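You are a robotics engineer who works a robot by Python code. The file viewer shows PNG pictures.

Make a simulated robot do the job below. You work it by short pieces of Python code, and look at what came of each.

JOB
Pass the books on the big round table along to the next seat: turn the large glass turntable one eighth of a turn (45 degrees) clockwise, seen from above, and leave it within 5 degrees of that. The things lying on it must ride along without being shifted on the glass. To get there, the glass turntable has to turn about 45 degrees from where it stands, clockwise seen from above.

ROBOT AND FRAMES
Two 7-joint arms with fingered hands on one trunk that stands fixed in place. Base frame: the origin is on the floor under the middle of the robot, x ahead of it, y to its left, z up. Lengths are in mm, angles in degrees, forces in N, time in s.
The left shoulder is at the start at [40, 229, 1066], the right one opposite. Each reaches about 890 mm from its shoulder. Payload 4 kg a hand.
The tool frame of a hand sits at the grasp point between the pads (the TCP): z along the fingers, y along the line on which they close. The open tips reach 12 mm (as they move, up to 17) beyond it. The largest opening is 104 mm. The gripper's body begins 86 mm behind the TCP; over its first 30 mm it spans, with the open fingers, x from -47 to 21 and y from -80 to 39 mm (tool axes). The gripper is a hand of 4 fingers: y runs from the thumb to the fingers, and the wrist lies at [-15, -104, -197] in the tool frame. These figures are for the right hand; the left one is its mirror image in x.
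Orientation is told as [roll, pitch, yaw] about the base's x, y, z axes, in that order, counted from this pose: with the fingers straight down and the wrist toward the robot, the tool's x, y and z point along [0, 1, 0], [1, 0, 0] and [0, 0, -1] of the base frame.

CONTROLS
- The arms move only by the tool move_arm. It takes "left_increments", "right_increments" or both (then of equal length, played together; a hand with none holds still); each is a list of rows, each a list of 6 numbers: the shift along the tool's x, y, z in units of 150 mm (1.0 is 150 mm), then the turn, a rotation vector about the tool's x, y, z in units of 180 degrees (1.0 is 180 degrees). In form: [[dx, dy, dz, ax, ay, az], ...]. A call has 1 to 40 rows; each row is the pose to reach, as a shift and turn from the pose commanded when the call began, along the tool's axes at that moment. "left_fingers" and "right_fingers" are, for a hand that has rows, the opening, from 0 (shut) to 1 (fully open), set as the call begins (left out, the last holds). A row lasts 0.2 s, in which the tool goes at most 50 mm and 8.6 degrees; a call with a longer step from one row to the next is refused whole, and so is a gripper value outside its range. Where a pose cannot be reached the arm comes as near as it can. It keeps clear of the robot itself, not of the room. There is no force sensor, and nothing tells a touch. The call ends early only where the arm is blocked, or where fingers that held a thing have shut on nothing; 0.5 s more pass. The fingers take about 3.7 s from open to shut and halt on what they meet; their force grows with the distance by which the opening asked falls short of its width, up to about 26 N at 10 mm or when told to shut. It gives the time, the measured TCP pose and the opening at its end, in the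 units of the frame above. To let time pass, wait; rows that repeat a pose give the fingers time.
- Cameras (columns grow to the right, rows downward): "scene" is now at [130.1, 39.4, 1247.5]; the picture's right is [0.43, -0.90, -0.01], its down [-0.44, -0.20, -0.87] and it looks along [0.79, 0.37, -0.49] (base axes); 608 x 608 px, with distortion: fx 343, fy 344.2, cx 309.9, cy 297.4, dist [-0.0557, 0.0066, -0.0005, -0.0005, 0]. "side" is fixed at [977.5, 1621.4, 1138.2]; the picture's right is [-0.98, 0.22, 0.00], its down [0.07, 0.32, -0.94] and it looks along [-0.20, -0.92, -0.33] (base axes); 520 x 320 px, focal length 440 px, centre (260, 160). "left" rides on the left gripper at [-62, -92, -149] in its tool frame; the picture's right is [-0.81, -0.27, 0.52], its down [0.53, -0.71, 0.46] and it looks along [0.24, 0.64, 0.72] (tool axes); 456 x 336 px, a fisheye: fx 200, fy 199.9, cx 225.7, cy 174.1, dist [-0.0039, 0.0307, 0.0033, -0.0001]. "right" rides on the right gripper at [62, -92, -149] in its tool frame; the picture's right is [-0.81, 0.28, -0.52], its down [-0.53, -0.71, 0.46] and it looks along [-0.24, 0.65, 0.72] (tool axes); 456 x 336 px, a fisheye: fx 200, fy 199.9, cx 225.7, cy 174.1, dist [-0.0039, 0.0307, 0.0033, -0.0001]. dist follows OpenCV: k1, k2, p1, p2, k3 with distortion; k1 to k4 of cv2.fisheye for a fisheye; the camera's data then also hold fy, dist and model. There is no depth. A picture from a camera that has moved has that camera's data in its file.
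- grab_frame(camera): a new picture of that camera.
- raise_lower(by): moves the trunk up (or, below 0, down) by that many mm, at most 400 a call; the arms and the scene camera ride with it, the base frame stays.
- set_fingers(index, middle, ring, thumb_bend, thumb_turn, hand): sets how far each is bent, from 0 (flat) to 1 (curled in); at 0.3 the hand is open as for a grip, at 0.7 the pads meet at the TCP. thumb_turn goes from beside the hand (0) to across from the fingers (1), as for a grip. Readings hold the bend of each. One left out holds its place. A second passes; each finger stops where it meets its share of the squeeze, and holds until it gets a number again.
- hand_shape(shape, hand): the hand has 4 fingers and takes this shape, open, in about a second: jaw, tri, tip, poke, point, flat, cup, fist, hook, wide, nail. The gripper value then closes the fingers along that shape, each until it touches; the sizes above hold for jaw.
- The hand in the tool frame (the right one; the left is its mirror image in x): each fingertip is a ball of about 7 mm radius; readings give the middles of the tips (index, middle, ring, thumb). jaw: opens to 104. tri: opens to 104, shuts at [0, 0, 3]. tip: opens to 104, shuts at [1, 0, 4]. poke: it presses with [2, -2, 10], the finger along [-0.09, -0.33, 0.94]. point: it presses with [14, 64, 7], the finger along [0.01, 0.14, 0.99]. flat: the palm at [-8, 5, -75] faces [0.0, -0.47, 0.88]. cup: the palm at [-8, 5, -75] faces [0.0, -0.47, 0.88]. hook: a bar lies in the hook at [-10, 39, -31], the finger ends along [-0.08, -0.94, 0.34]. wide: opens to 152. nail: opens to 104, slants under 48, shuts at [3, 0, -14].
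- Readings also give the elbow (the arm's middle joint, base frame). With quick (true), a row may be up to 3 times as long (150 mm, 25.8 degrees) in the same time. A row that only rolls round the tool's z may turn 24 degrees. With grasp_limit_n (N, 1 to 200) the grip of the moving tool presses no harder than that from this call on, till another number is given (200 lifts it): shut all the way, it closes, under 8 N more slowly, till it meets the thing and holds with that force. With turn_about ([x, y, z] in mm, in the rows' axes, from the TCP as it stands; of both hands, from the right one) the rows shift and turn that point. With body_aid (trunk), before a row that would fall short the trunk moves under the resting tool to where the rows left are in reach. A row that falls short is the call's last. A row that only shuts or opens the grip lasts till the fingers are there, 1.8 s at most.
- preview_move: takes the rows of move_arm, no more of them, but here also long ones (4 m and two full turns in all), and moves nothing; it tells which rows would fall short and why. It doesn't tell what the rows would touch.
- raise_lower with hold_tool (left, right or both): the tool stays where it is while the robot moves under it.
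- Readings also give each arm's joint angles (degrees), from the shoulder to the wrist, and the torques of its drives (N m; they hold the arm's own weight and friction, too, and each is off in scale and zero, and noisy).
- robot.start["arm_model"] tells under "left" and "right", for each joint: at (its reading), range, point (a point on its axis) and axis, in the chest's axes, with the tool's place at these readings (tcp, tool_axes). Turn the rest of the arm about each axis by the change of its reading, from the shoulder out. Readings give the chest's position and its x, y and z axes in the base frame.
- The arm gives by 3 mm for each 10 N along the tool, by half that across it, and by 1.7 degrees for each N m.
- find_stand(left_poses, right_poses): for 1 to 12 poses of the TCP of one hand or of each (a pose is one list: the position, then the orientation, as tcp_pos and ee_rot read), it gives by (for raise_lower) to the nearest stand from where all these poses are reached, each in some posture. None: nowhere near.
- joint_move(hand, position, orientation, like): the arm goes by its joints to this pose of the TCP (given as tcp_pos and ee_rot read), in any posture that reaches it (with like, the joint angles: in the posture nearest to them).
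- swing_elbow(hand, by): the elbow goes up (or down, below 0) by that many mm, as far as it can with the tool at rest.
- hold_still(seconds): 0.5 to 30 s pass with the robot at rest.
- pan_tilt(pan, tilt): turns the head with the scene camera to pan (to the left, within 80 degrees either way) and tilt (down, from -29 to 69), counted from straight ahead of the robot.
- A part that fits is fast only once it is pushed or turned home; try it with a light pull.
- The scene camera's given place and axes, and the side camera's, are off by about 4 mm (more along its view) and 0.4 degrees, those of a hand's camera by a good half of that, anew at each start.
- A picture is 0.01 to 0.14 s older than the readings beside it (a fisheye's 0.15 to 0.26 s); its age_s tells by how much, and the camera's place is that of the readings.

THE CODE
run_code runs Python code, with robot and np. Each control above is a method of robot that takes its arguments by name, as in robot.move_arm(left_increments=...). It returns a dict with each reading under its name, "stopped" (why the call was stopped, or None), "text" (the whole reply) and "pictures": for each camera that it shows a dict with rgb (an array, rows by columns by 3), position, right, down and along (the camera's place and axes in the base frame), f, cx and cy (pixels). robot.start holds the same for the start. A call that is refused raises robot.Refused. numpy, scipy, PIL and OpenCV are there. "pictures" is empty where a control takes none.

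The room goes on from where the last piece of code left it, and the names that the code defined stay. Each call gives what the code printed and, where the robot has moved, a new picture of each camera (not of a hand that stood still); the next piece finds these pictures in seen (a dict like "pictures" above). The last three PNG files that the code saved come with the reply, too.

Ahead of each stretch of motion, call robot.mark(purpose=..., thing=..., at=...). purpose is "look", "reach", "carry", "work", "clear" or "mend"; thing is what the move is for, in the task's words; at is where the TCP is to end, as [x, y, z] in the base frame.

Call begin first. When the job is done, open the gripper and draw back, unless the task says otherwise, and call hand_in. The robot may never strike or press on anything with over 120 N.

Request:
begin()

```text
The code runs in /workdir/runs/start0.
clock: 0.0
left_tcp_pos: [345.7, 516.7, 1025.1]
left_ee_rot: [0.2, 0.0, 0.1]
left_opening: 103.6
left_shape: jaw
left_bend: [0.3, 0.3, 0.3, 0.3, 0.97]
left_fingertips: [[-6.9, 56.9, 3.2], [10.5, 58.2, 3.5], [28.1, 59.3, 0.2], [0.1, -58.9, 1.1]]
left_joint angles: [-17.8, 71.1, 66.7, 118.9, 85.1, -103.6, 11.6]
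left_joint torques: [3.49, 14.88, 6.87, 2.35, -0.35, 0.5, 0.04]
left_elbow: [24.6, 562.4, 982.8]
right_tcp_pos: [506.0, 32.3, 948.5]
right_ee_rot: [0.1, 0.0, 0.0]
right_opening: 103.4
right_shape: jaw
right_bend: [0.3, 0.3, 0.3, 0.3, 0.97]
right_fingertips: [[5.7, 58.7, 2.6], [-10.6, 58.6, 4.2], [-27.7, 58.8, -0.1], [0.0, -58.8, 1.7]]
right_joint angles: [104.7, 16.7, -90.9, 109.1, -113.4, 90.2, -87.5]
right_joint torques: [20.65, -0.45, 9.5, -1.93, -0.67, 0.01, -0.03]
right_elbow: [367.8, -299.5, 1154.7]
trunk travel left (down, up): [-271.0, 236.0]
chest position: [14.4, 1.0, 1066.2]
chest axes: [[0.9999, 0.0004, -0.0134], [-0.0004, 1.0, 0.0], [0.0134, 0.0001, 0.9999]]
head pan, tilt: [25.2, 28.4]
at 0 s; pictures: scene, right, left, side
```

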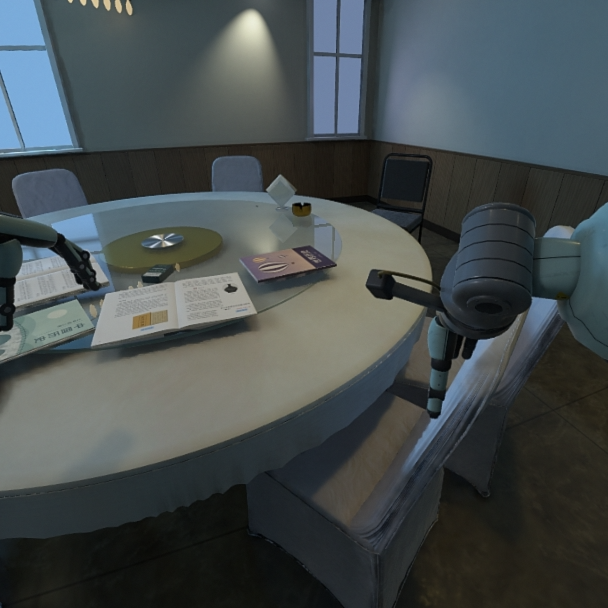

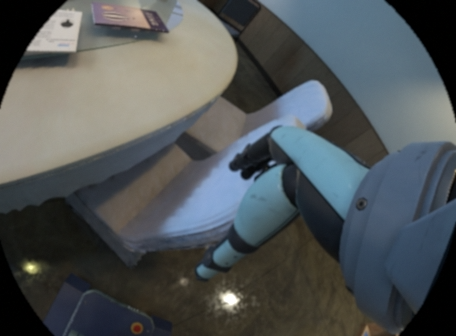

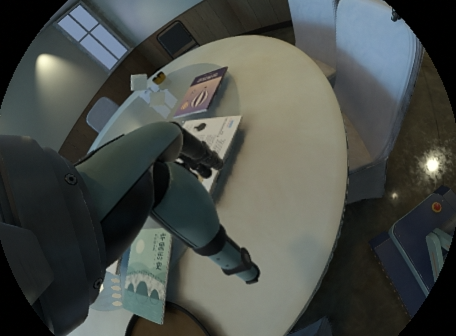

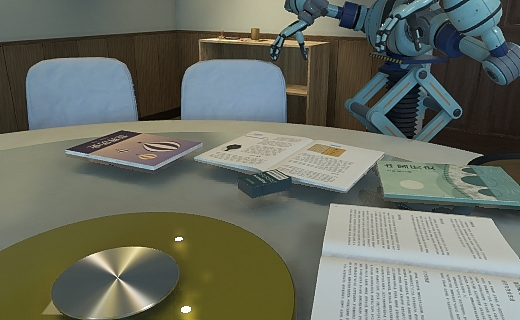

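```python
from PIL import Image
import cv2
print(robot.start.keys())
P0=robot.start['pictures']
for k,v in P0.items():
    print(k,{a:(b if a!='rgb' else b.shape) for a,b in v.items()})
def save(p,name,box=None,s=2):
    im=Image.fromarray(p['rgb'])
    if box: im=im.crop(box)
    im=im.resize((int(im.width*s),int(im.height*s)),Image.BICUBIC); im.save(name)
save(P0['scene'],'a.png',(0,150,456,450),3)
save(P0['side'],'b.png',None,2.5)
save(P0['left'],'c.png',None,3)
print(robot.start['arm_model'])
```

```text
dict_keys(['stopped', 'text', 'clock', 'left_tcp_pos', 'left_ee_rot', 'left_opening', 'left_shape', 'left_bend', 'left_fingertips', 'left_joint angles', 'left_joint torques', 'left_elbow', 'right_tcp_pos', 'right_ee_rot', 'right_opening', 'right_shape', 'right_bend', 'right_fingertips', 'right_joint angles', 'right_joint torques', 'right_elbow', 'trunk travel left (down, up)', 'chest position', 'chest axes', 'head pan, tilt', 'pictures', 'arm_model'])
scene {'position': array([ 130.1,   39.4, 1247.5]), 'right': array([ 0.4257, -0.9048, -0.0057]), 'down': array([-0.4416, -0.2023, -0.8741]), 'along': array([ 0.7897,  0.3746, -0.4858]), 'f': 343.0, 'cx': 309.9, 'cy': 297.4, 'fy': 344.2, 'dist': array([-0.0557,  0.0066, -0.0005, -0.0005,  0.    ]), 'model': 'radial', 'age_s': 0.013, 'rgb': (608, 608, 3)}
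right {'position': array([ 411.8,   94.9, 1098.6]), 'right': array([ 0.2761, -0.8095,  0.5182]), 'down': array([-0.7121, -0.5344, -0.4553]), 'along': array([ 0.6454, -0.2434, -0.724 ]), 'f': 200.0, 'cx': 225.7, 'cy': 174.1, 'fy': 199.9, 'dist': array([-0.0039,  0.0307,  0.0033, -0.0001]), 'model': 'fisheye', 'age_s': 0.151, 'rgb': (336, 456, 3)}
left {'position': array([ 254. ,  454. , 1172.8]), 'right': array([-0.2746, -0.8103, -0.5178]), 'down': array([-0.7151,  0.5321, -0.4534]), 'along': array([ 0.6428,  0.2458, -0.7255]), 'f': 200.0, 'cx': 225.7, 'cy': 174.1, 'fy': 199.9, 'dist': array([-0.0039,  0.0307,  0.0033, -0.0001]), 'model': 'fisheye', 'age_s': 0.22, 'rgb': (336, 456, 3)}
side {'position': array([ 977.5, 1621.4, 1138.2]), 'right': array([-0.9766,  0.2151,  0.    ]), 'down': array([ 0.0715,  0.3248, -0.9431]), 'along': array([-0.2028, -0.921 , -0.3325]), 'f': 439.6, 'cx': 260.0, 'cy': 160.0, 'age_s': 0.082, 'rgb': (320, 520, 3)}
{'left': {'at': [-17.84, 71.07, 66.73, 118.87, 85.13, -103.57, 11.61], 'range': [[-66.0, 170.0], [-23.0, 147.0], [-147.0, 147.0], [2.0, 144.0], [-164.0, 164.0], [-115.0, 115.0], [-172.0, 172.0]], 'point': [[25.7, 157.9, 0.7], [25.7, 228.9, 0.7], [15.9, 326.6, -31.3], [12.2, 563.8, -84.3], [79.5, 573.6, -3.8], [208.2, 531.6, 162.6], [242.4, 531.7, 119.5]], 'axis': [[0.0, -1.0, 0.0], [0.9559, 0.0, -0.2935], [0.0952, -0.946, 0.31], [0.7685, -0.1281, -0.6269], [-0.6001, 0.1959, -0.7756], [-0.1561, -0.9796, -0.1266], [-0.6219, -0.0022, 0.7831]], 'slides': [False, False, False, False, False, False, False], 'tcp': [317.7, 517.1, -32.0], 'tool_axes': [[-0.0016, 1.0, 0.0015], [0.9997, 0.0015, 0.0254], [0.0254, 0.0015, -0.9997]]}, 'right': {'at': [104.7, 16.74, -90.88, 109.15, -113.36, 90.19, -87.49], 'range': [[-66.0, 170.0], [-23.0, 147.0], [-147.0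, 147.0], [2.0, 144.0], [-164.0, 164.0], [-115.0, 115.0], [-172.0, 172.0]], 'point': [[25.7, -158.0, 0.7], [25.7, -228.9, 0.7], [121.1, -258.7, 27.1], [352.3, -299.0, 90.6], [377.9, -196.9, 96.0], [370.0, 17.4, 90.6], [404.3, 17.4, 47.6]], 'axis': [[0.0, -1.0, 0.0], [0.2668, 0.0, -0.9638], [0.9229, -0.288, 0.2554], [-0.2624, 0.0147, 0.9648], [-0.0366, 0.999, -0.0252], [-0.7812, -0.0444, -0.6228], [0.6234, -0.0001, -0.7819]], 'slides': [False, False, False, False, False, False, False], 'tcp': [479.8, 32.4, -103.7], 'tool_axes': [[-0.0004, 1.0, -0.0005], [0.9996, 0.0004, 0.0273], [0.0273, -0.0004, -0.9996]]}}
at 0 s; pictures: a.png, b.png, c.png
```

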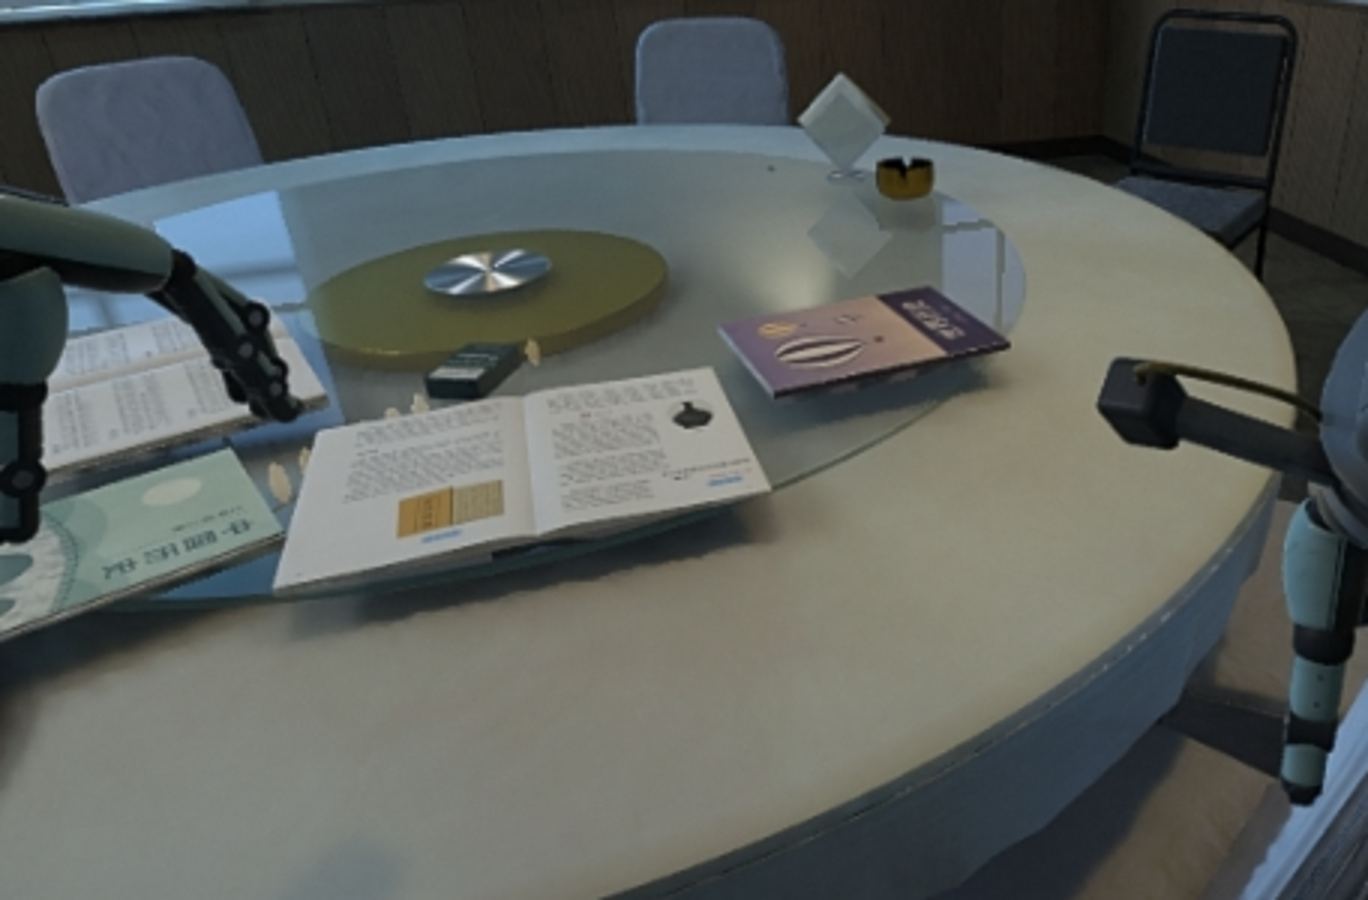

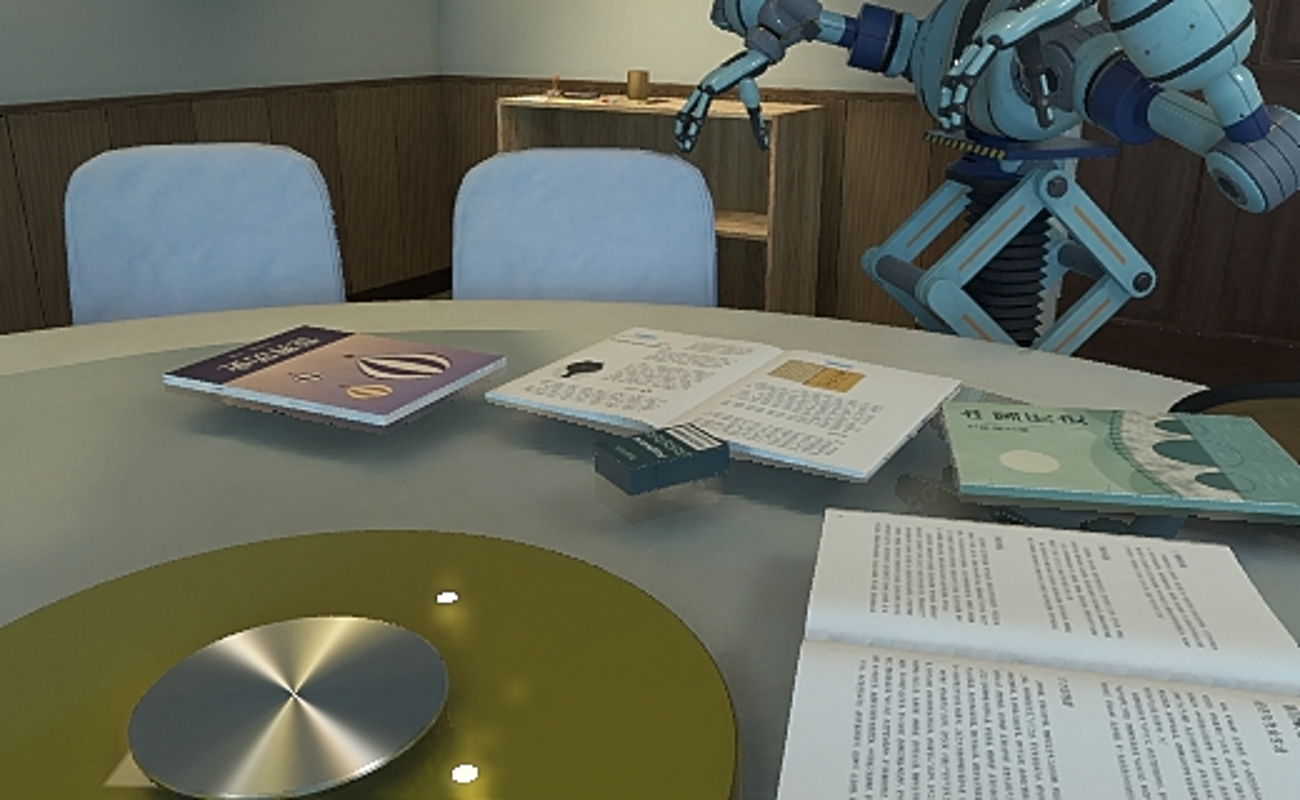

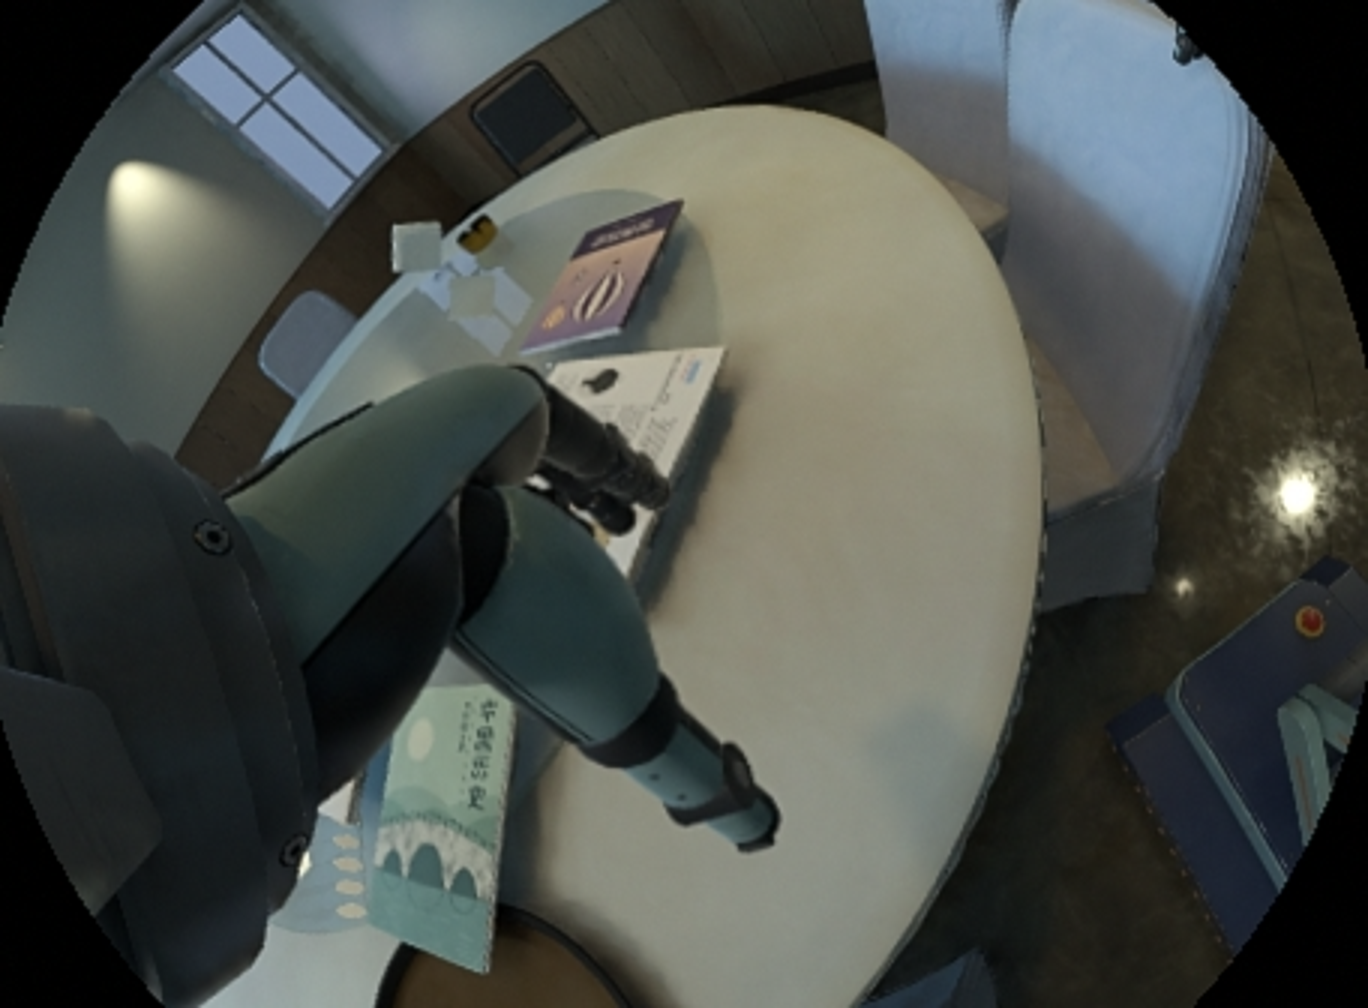

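```python
def ray(p,uv):
    uv=np.array(uv,float).reshape(-1,1,2)
    K=np.array([[p['f'],0,p['cx']],[0,p.get('fy',p['f']),p['cy']],[0,0,1]])
    m=p.get('model')
    if m=='fisheye': n=cv2.fisheye.undistortPoints(uv,K,np.array(p['dist']))
    elif m=='radial': n=cv2.undistortPoints(uv,K,np.array(p['dist']))
    else: n=cv2.undistortPoints(uv,K,None)
    n=n.reshape(-1,2)
    d=n[:,:1]*p['right']+n[:,1:]*p['down']+p['along']
    d/=np.linalg.norm(d,axis=1)[:,None]
    return d if len(d)>1 else d[0]
def proj(p,X):
    X=np.array(X,float).reshape(-1,3)-p['position']
    c=np.stack([X@p['right'],X@p['down'],X@p['along']],1).reshape(-1,1,3)
    K=np.array([[p['f'],0,p['cx']],[0,p.get('fy',p['f']),p['cy']],[0,0,1]])
    m=p.get('model');z=np.zeros(3)
    if m=='fisheye': u,_=cv2.fisheye.projectPoints(c,z,z,K,np.array(p['dist']))
    else: u,_=cv2.projectPoints(c,z,z,K,np.array(p['dist']) if m else None)
    u=u.reshape(-1,2)
    return u if len(u)>1 else u[0]
def tri(obs):
    A=np.zeros((3,3));b=np.zeros(3)
    for p,uv in obs:
        d=ray(p,uv);M=np.eye(3)-np.outer(d,d);A+=M;b+=M@p['position']
    X=np.linalg.solve(A,b)
    return X,[np.round(proj(p,X)-uv,1) for p,uv in obs]
def onz(p,uv,z):
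    d=np.atleast_2d(ray(p,uv));t=(z-p['position'][2])/d[:,2]
    X=p['position']+d*t[:,None]
    return X if len(X)>1 else X[0]
np.set_printoptions(precision=1,suppress=True,linewidth=150)
S=lambda u,v:np.array([(u+.5)/3-.5,(v+.5)/3-.5+150])
D=lambda u,v:np.array([(u+.5)/2.5-.5,(v+.5)/2.5-.5])
L=lambda u,v:np.array([(u+.5)/3-.5,(v+.5)/3-.5])
sc,sd,lf=P0['scene'],P0['side'],P0['left']
pts={'hub':[(sc,S(489,271)),(sd,D(295,695))],
'purple near-left':[(sc,S(773,392)),(sd,D(506,355)),(lf,L(622,330))],
'purple far-left':[(sc,S(719,325)),(sd,D(386,417)),(lf,L(523,350))],
'purple far-right':[(sc,S(931,286)),(sd,D(164,375))],
'purple near-right':[(sc,S(1010,344)),(sd,D(305,325)),(lf,L(683,200))],
'open near-right':[(sc,S(771,489)),(sd,D(634,328)),(lf,L(725,347))],
'open far-right':[(sc,S(711,367)),(sd,D(486,395))],
'open far-left':[(sc,S(317,432)),(sd,D(868,475))],
'open near-left':[(sc,S(273,589)),(sd,D(961,381))],
'green far-right':[(sc,S(230,448)),(sd,D(959,488))],
'green near-right':[(sc,S(285,533)),(sd,D(942,403))],
'open2':[(sc,S(327,396)),(sd,D(827,509))],
}
for k,o in pts.items(): print(k,*tri(o))
```

```text
hub [1047.1 1112.1  801.8] [array([ 1.2, -1.5]), array([4.6, 3.9])]
purple near-left [885.9 559.3 809.1] [array([ 2.7, -2. ]), array([2.7, 2. ]), array([-0.8,  0.6])]
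purple far-left [1005.2  706.2  809.1] [array([ 2.9, -1.7]), array([1.9, 0.5]), array([-0.6,  1.8])]
purple far-right [1213.9  549.5  807.8] [array([ 0.5, -1.5]), array([1.3, 2.1])]
purple near-right [1094.2  394.8  808.6] [array([ 1.8, -2.3]), array([1.7, 1.7]), array([-0.3,  0.8])]
open near-right [737.3 467.3 805.6] [array([ 2.7, -2.6]), array([1.8, 0.9]), array([-0. ,  1.3])]
open far-right [916.1 661.  803.3] [array([ 1.1, -1.8]), array([2. , 2.1])]
open far-left [641.2 905.8 804.4] [array([ 3.3, -1.2]), array([4.6, 0.9])]
open near-left [462.8 713.1 806.2] [array([ 5.2, -1.4]), array([4.4, 0.1])]
green far-right [583.6 944.9 806.4] [array([ 4.4, -0.9]), array([6. , 0.2])]
green near-right [512.9 771.1 807.4] [array([ 4.1, -1.2]), array([4.1, 0.2])]
open2 [695.5 962.  806.2] [array([ 3.2, -1.3]), array([5.3, 1.4])]
at 0 s; pictures: none, as the robot has not moved
```

```python
robot.mark(purpose="look",thing="glass turntable",at=robot.start['left_tcp_pos'])
r=robot.pan_tilt(pan=52,tilt=30)
print(r['text'])
P1=robot.grab_frame(camera='scene')['pictures']['scene']
save(P1,'a.png',(0,130,608,480),2.5)
```

```text
clock: 1.3
left_tcp_pos: [344.1, 517.2, 1024.5]
left_ee_rot: [0.2, 0.0, 0.1]
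left_opening: 103.6
left_shape: jaw
left_bend: [0.3, 0.3, 0.3, 0.3, 0.97]
left_fingertips: [[-6.9, 56.9, 3.2], [10.5, 58.2, 3.5], [28.1, 59.3, 0.2], [0.1, -58.9, 1.1]]
left_joint angles: [-17.8, 70.9, 66.7, 119.0, 85.0, -103.7, 11.6]
left_joint torques: [3.47, 15.62, 6.66, 2.13, -0.39, 0.53, 0.06]
left_elbow: [24.3, 565.2, 979.6]
right_tcp_pos: [506.3, 32.0, 949.5]
right_ee_rot: [0.1, 0.0, 0.0]
right_opening: 103.4
right_shape: jaw
right_bend: [0.3, 0.3, 0.3, 0.3, 0.97]
right_fingertips: [[5.7, 58.7, 2.6], [-10.6, 58.6, 4.2], [-27.7, 58.8, -0.1], [0.0, -58.8, 1.7]]
right_joint angles: [104.7, 16.8, -90.9, 109.1, -113.3, 90.1, -87.6]
right_joint torques: [20.48, -0.1, 9.7, -1.48, -0.69, 0.09, -0.02]
right_elbow: [367.8, -299.5, 1154.7]
trunk travel left (down, up): [-271.0, 236.0]
chest position: [14.4, 1.0, 1066.2]
chest axes: [[0.9999, 0.0003, -0.0134], [-0.0003, 1.0, 0.0], [0.0134, 0.0, 0.9999]]
head pan, tilt: [52.1, 29.9]
at 1 s; pictures: scene, side, a.png
```

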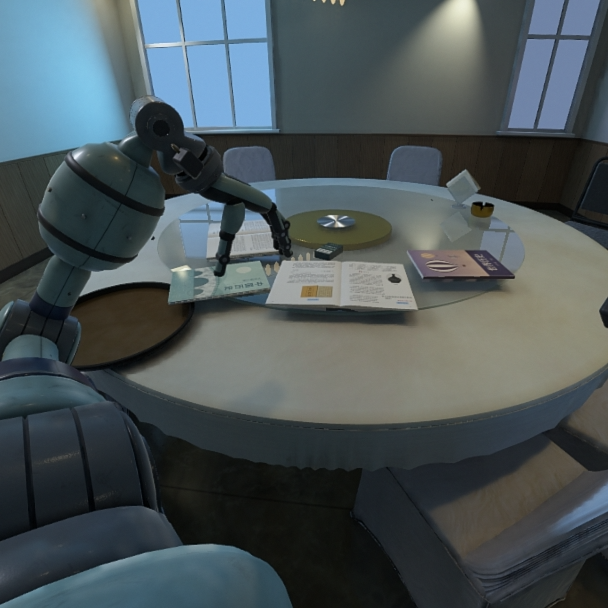

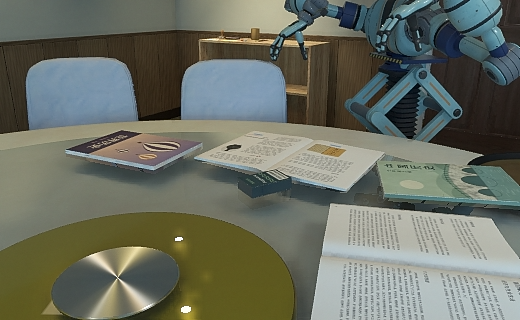

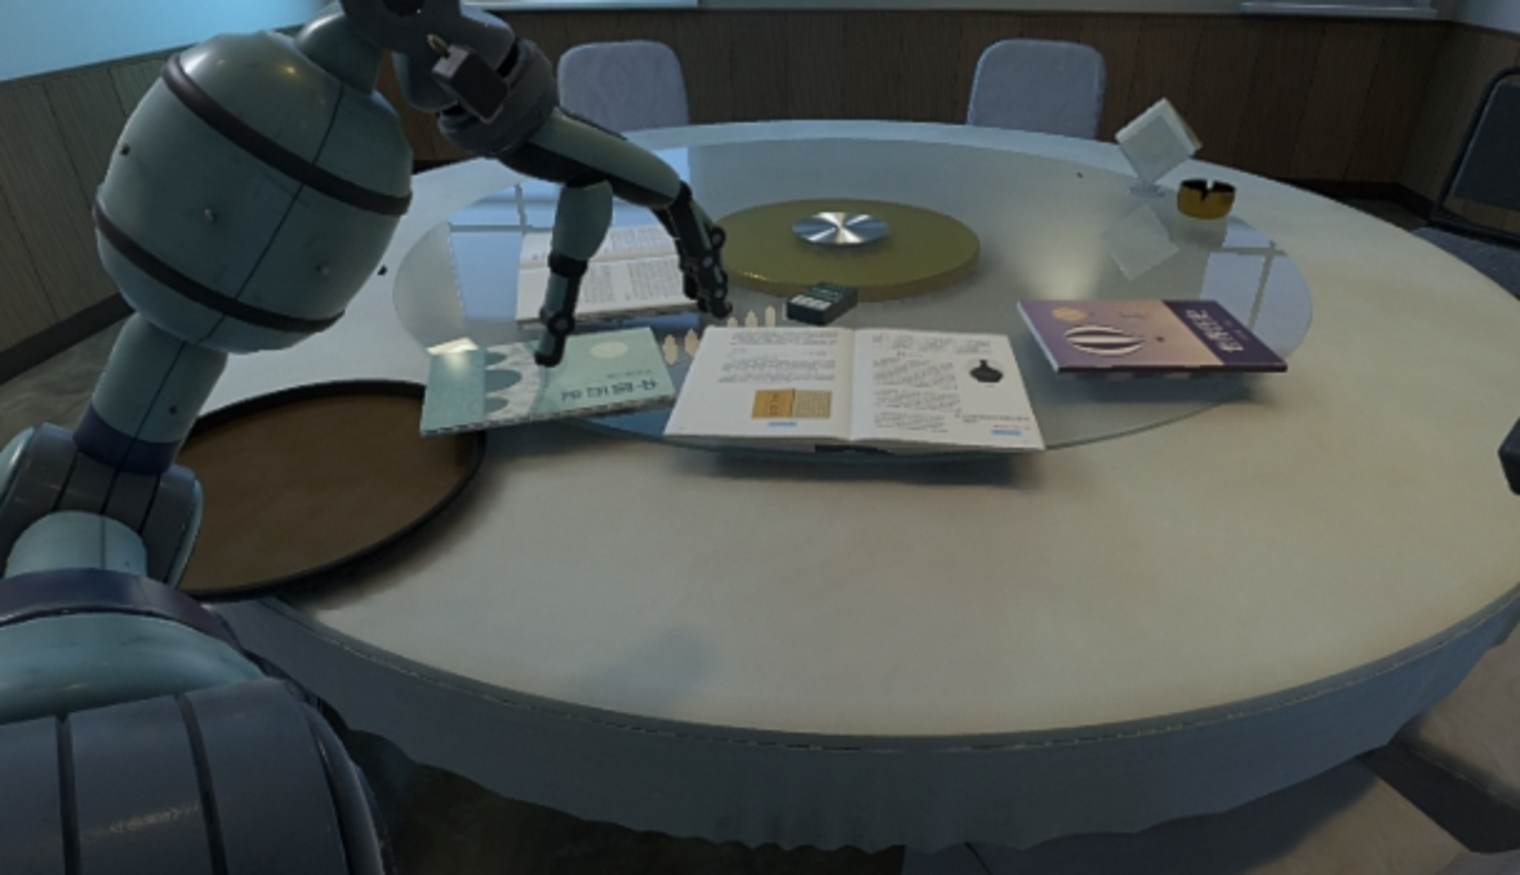

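```python
from scipy.optimize import least_squares
T=lambda u,v:np.array([(u+.5)/2.5-.5,(v+.5)/2.5-.5+130])
rim1=[T(*a) for a in [(393,290),(405,335),(415,245),(600,433),(660,445),(1060,446),(1150,425),(1220,402),(1300,345),(1313,305),(1295,258),(1250,225),(1050,153),(900,140),(750,143)]]
def circ(X):
    f=lambda q:np.hypot(X[:,0]-q[0],X[:,1]-q[1])-q[2]
    s=least_squares(f,[1047,1112,700]);return s.x,s.fun
for z in (785,790,795,800,805):
    print(z,*circ(onz(P1,rim1,z)), onz(P1,T(841,228),z+3))
def topdown(p,z,x0=100,x1=1900,y0=150,y1=1950,res=1.6):
    xs=np.arange(x1,x0,-res);ys=np.arange(y1,y0,-res)
    XX,YY=np.meshgrid(xs,ys,indexing='ij')
    X=np.stack([XX,YY,np.full_like(XX,z)],-1).reshape(-1,3)
    c=X-p['position'];cx=c@p['right'];cy=c@p['down'];cz=c@p['along']
    ok=cz>10;cz=np.where(ok,cz,1);a=cx/cz;b=cy/cz;r2=a*a+b*b
    m=p.get('model')
    if m=='radial':
        k1,k2,p1,p2,k3=p['dist'];g=1+k1*r2+k2*r2**2
        a,b=a*g+2*p1*a*b+p2*(r2+2*a*a),b*g+p1*(r2+2*b*b)+2*p2*a*b
    elif m=='fisheye':
        r=np.sqrt(r2);t=np.arctan(r);k=p['dist'];td=t*(1+k[0]*t**2+k[1]*t**4+k[2]*t**6+k[3]*t**8);a=a*td/r;b=b*td/r
    u=np.where(ok,a*p['f']+p['cx'],-10).reshape(XX.shape).astype('f');v=np.where(ok,b*p.get('fy',p['f'])+p['cy'],-10).reshape(XX.shape).astype('f')
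    im=cv2.remap(p['rgb'],u,v,cv2.INTER_CUBIC)
    return im,(lambda x,y:(int(round((y1-y)/res)),int(round((x1-x)/res))))
def grid(im,f,step=100):
    im=im.copy()
    for x in range(0,2000,step):
        for y in range(0,2000,step):
            cv2.circle(im,f(x,y),1,(255,0,0),-1)
        cv2.putText(im,str(x),(2,f(x,0)[1]),0,.4,(255,255,0));cv2.putText(im,str(x),(f(0,x)[0]-12,12),0,.4,(255,255,0))
    return im
im,f=topdown(P1,800);Image.fromarray(grid(im,f)).save('a.png')
im,f=topdown(sd,800);Image.fromarray(grid(im,f)).save('b.png')
im,f=topdown(lf,800);Image.fromarray(grid(im,f)).save('c.png')
print(P1['position'],P1['right'],P1['along'])
```

```text
785 [1060.4 1120.6  715.4] [  5.3   7.7   4.8   4.2   2.7  -6.2  -9.2  -6.5  -4.   -2.2   5.8   0.1  31.8  -7.3 -26.9] [1059.8 1126.7  788. ]
790 [1050.  1109.2  707.6] [  5.3   7.6   4.8   4.1   2.6  -6.1  -9.1  -6.4  -4.   -2.2   5.8   0.1  31.5  -7.2 -26.6] [1049.3 1115.1  793. ]
795 [1039.6 1097.8  699.8] [  5.2   7.5   4.7   4.1   2.6  -6.1  -9.   -6.3  -4.   -2.1   5.7   0.1  31.1  -7.2 -26.3] [1038.8 1103.6  798. ]
800 [1029.2 1086.4  692.1] [  5.1   7.4   4.7   4.1   2.6  -6.   -8.9  -6.3  -3.9  -2.1   5.6   0.1  30.8  -7.1 -26. ] [1028.4 1092.1  803. ]
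805 [1018.8 1075.   684.3] [  5.1   7.3   4.6   4.    2.6  -5.9  -8.8  -6.2  -3.9  -2.1   5.6   0.1  30.4  -7.  -25.8] [1017.9 1080.6  808. ]
[ 103.    72.3 1245.4] [ 0.8 -0.6 -0. ] [ 0.5  0.7 -0.5]
at 1 s; pictures: a.png, b.png, c.png
```

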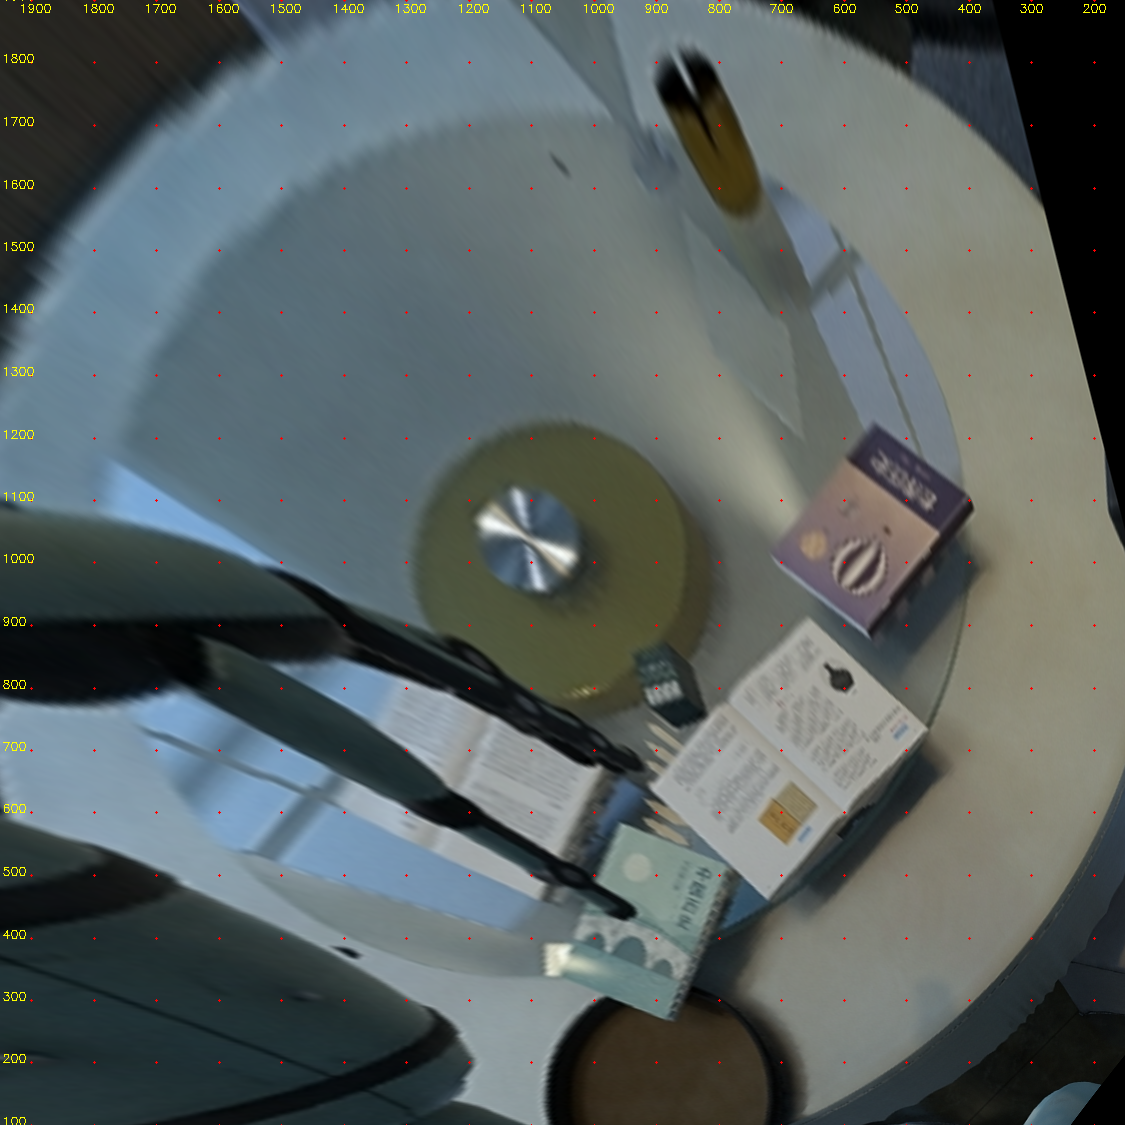

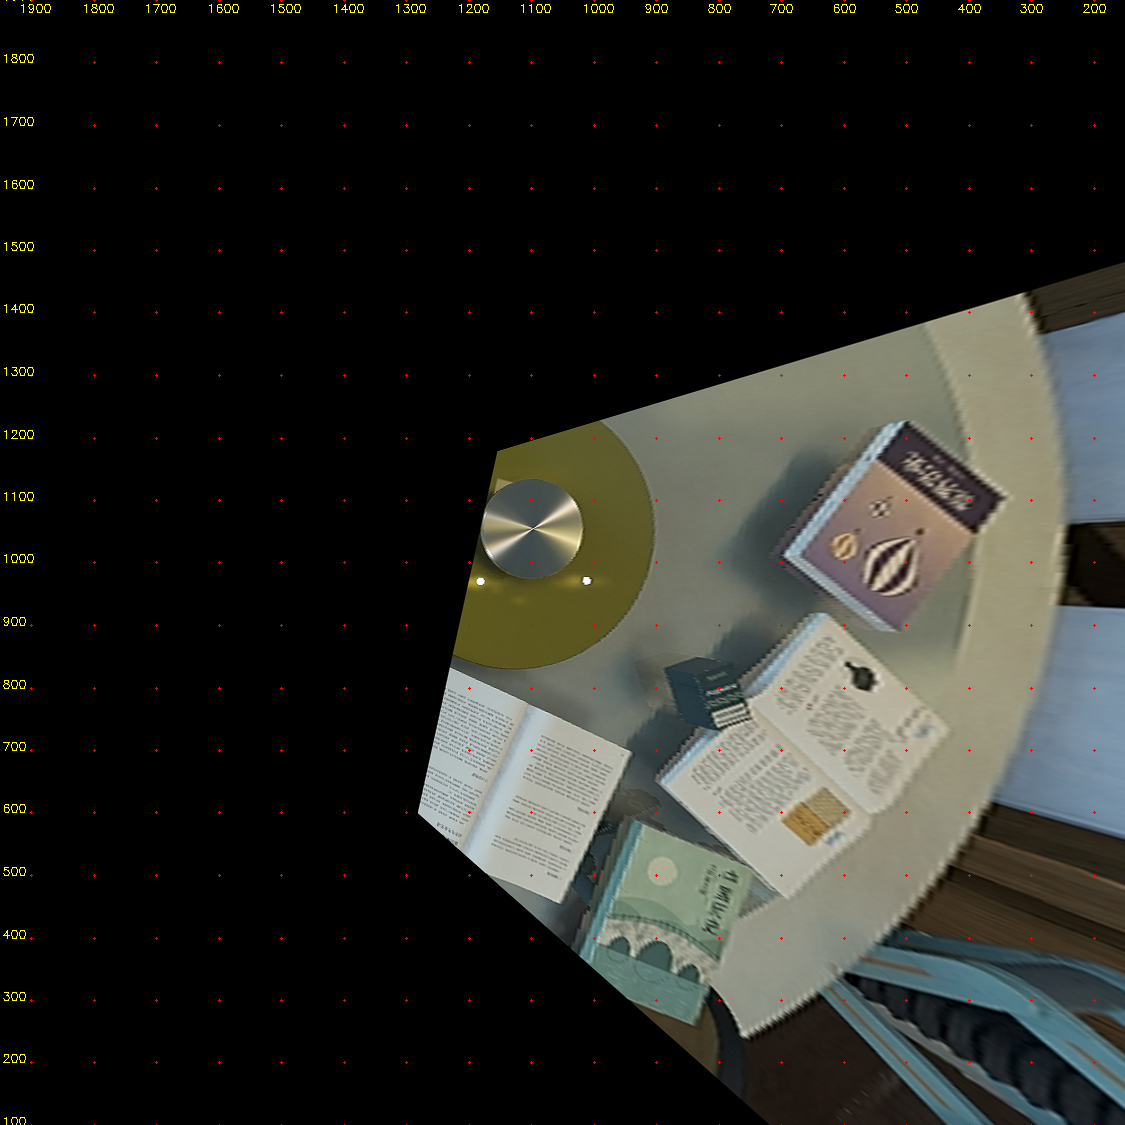

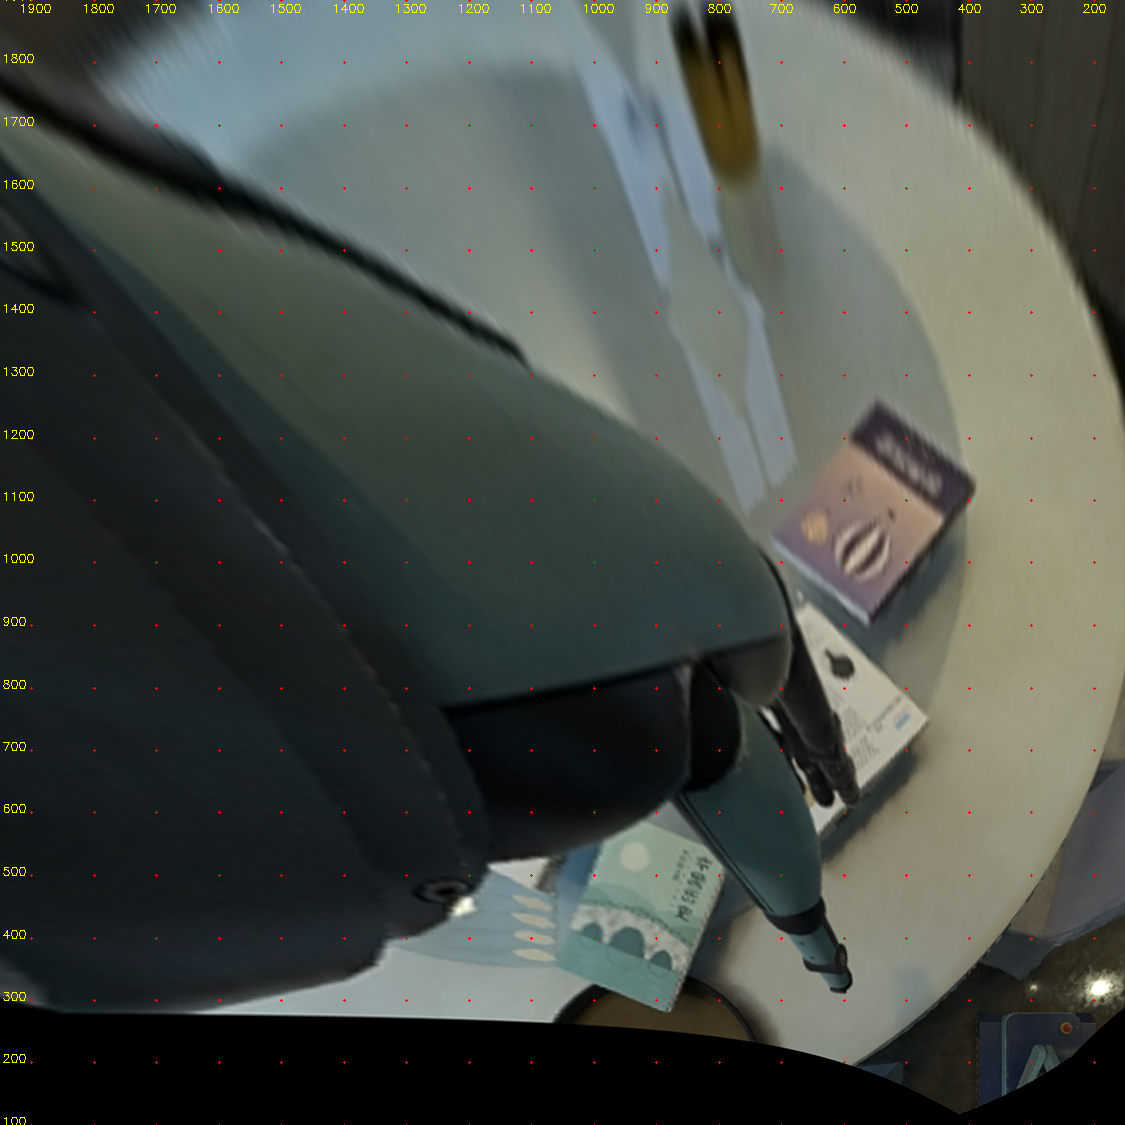

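```python
save(P1,'a.png',(300,200,540,330),6)
save(P1,'b.png',(130,200,370,330),6)
save(P0['right'],'c.png',(0,0,240,130),6)
```

```text
at 1 s; pictures: a.png, b.png, c.png
```

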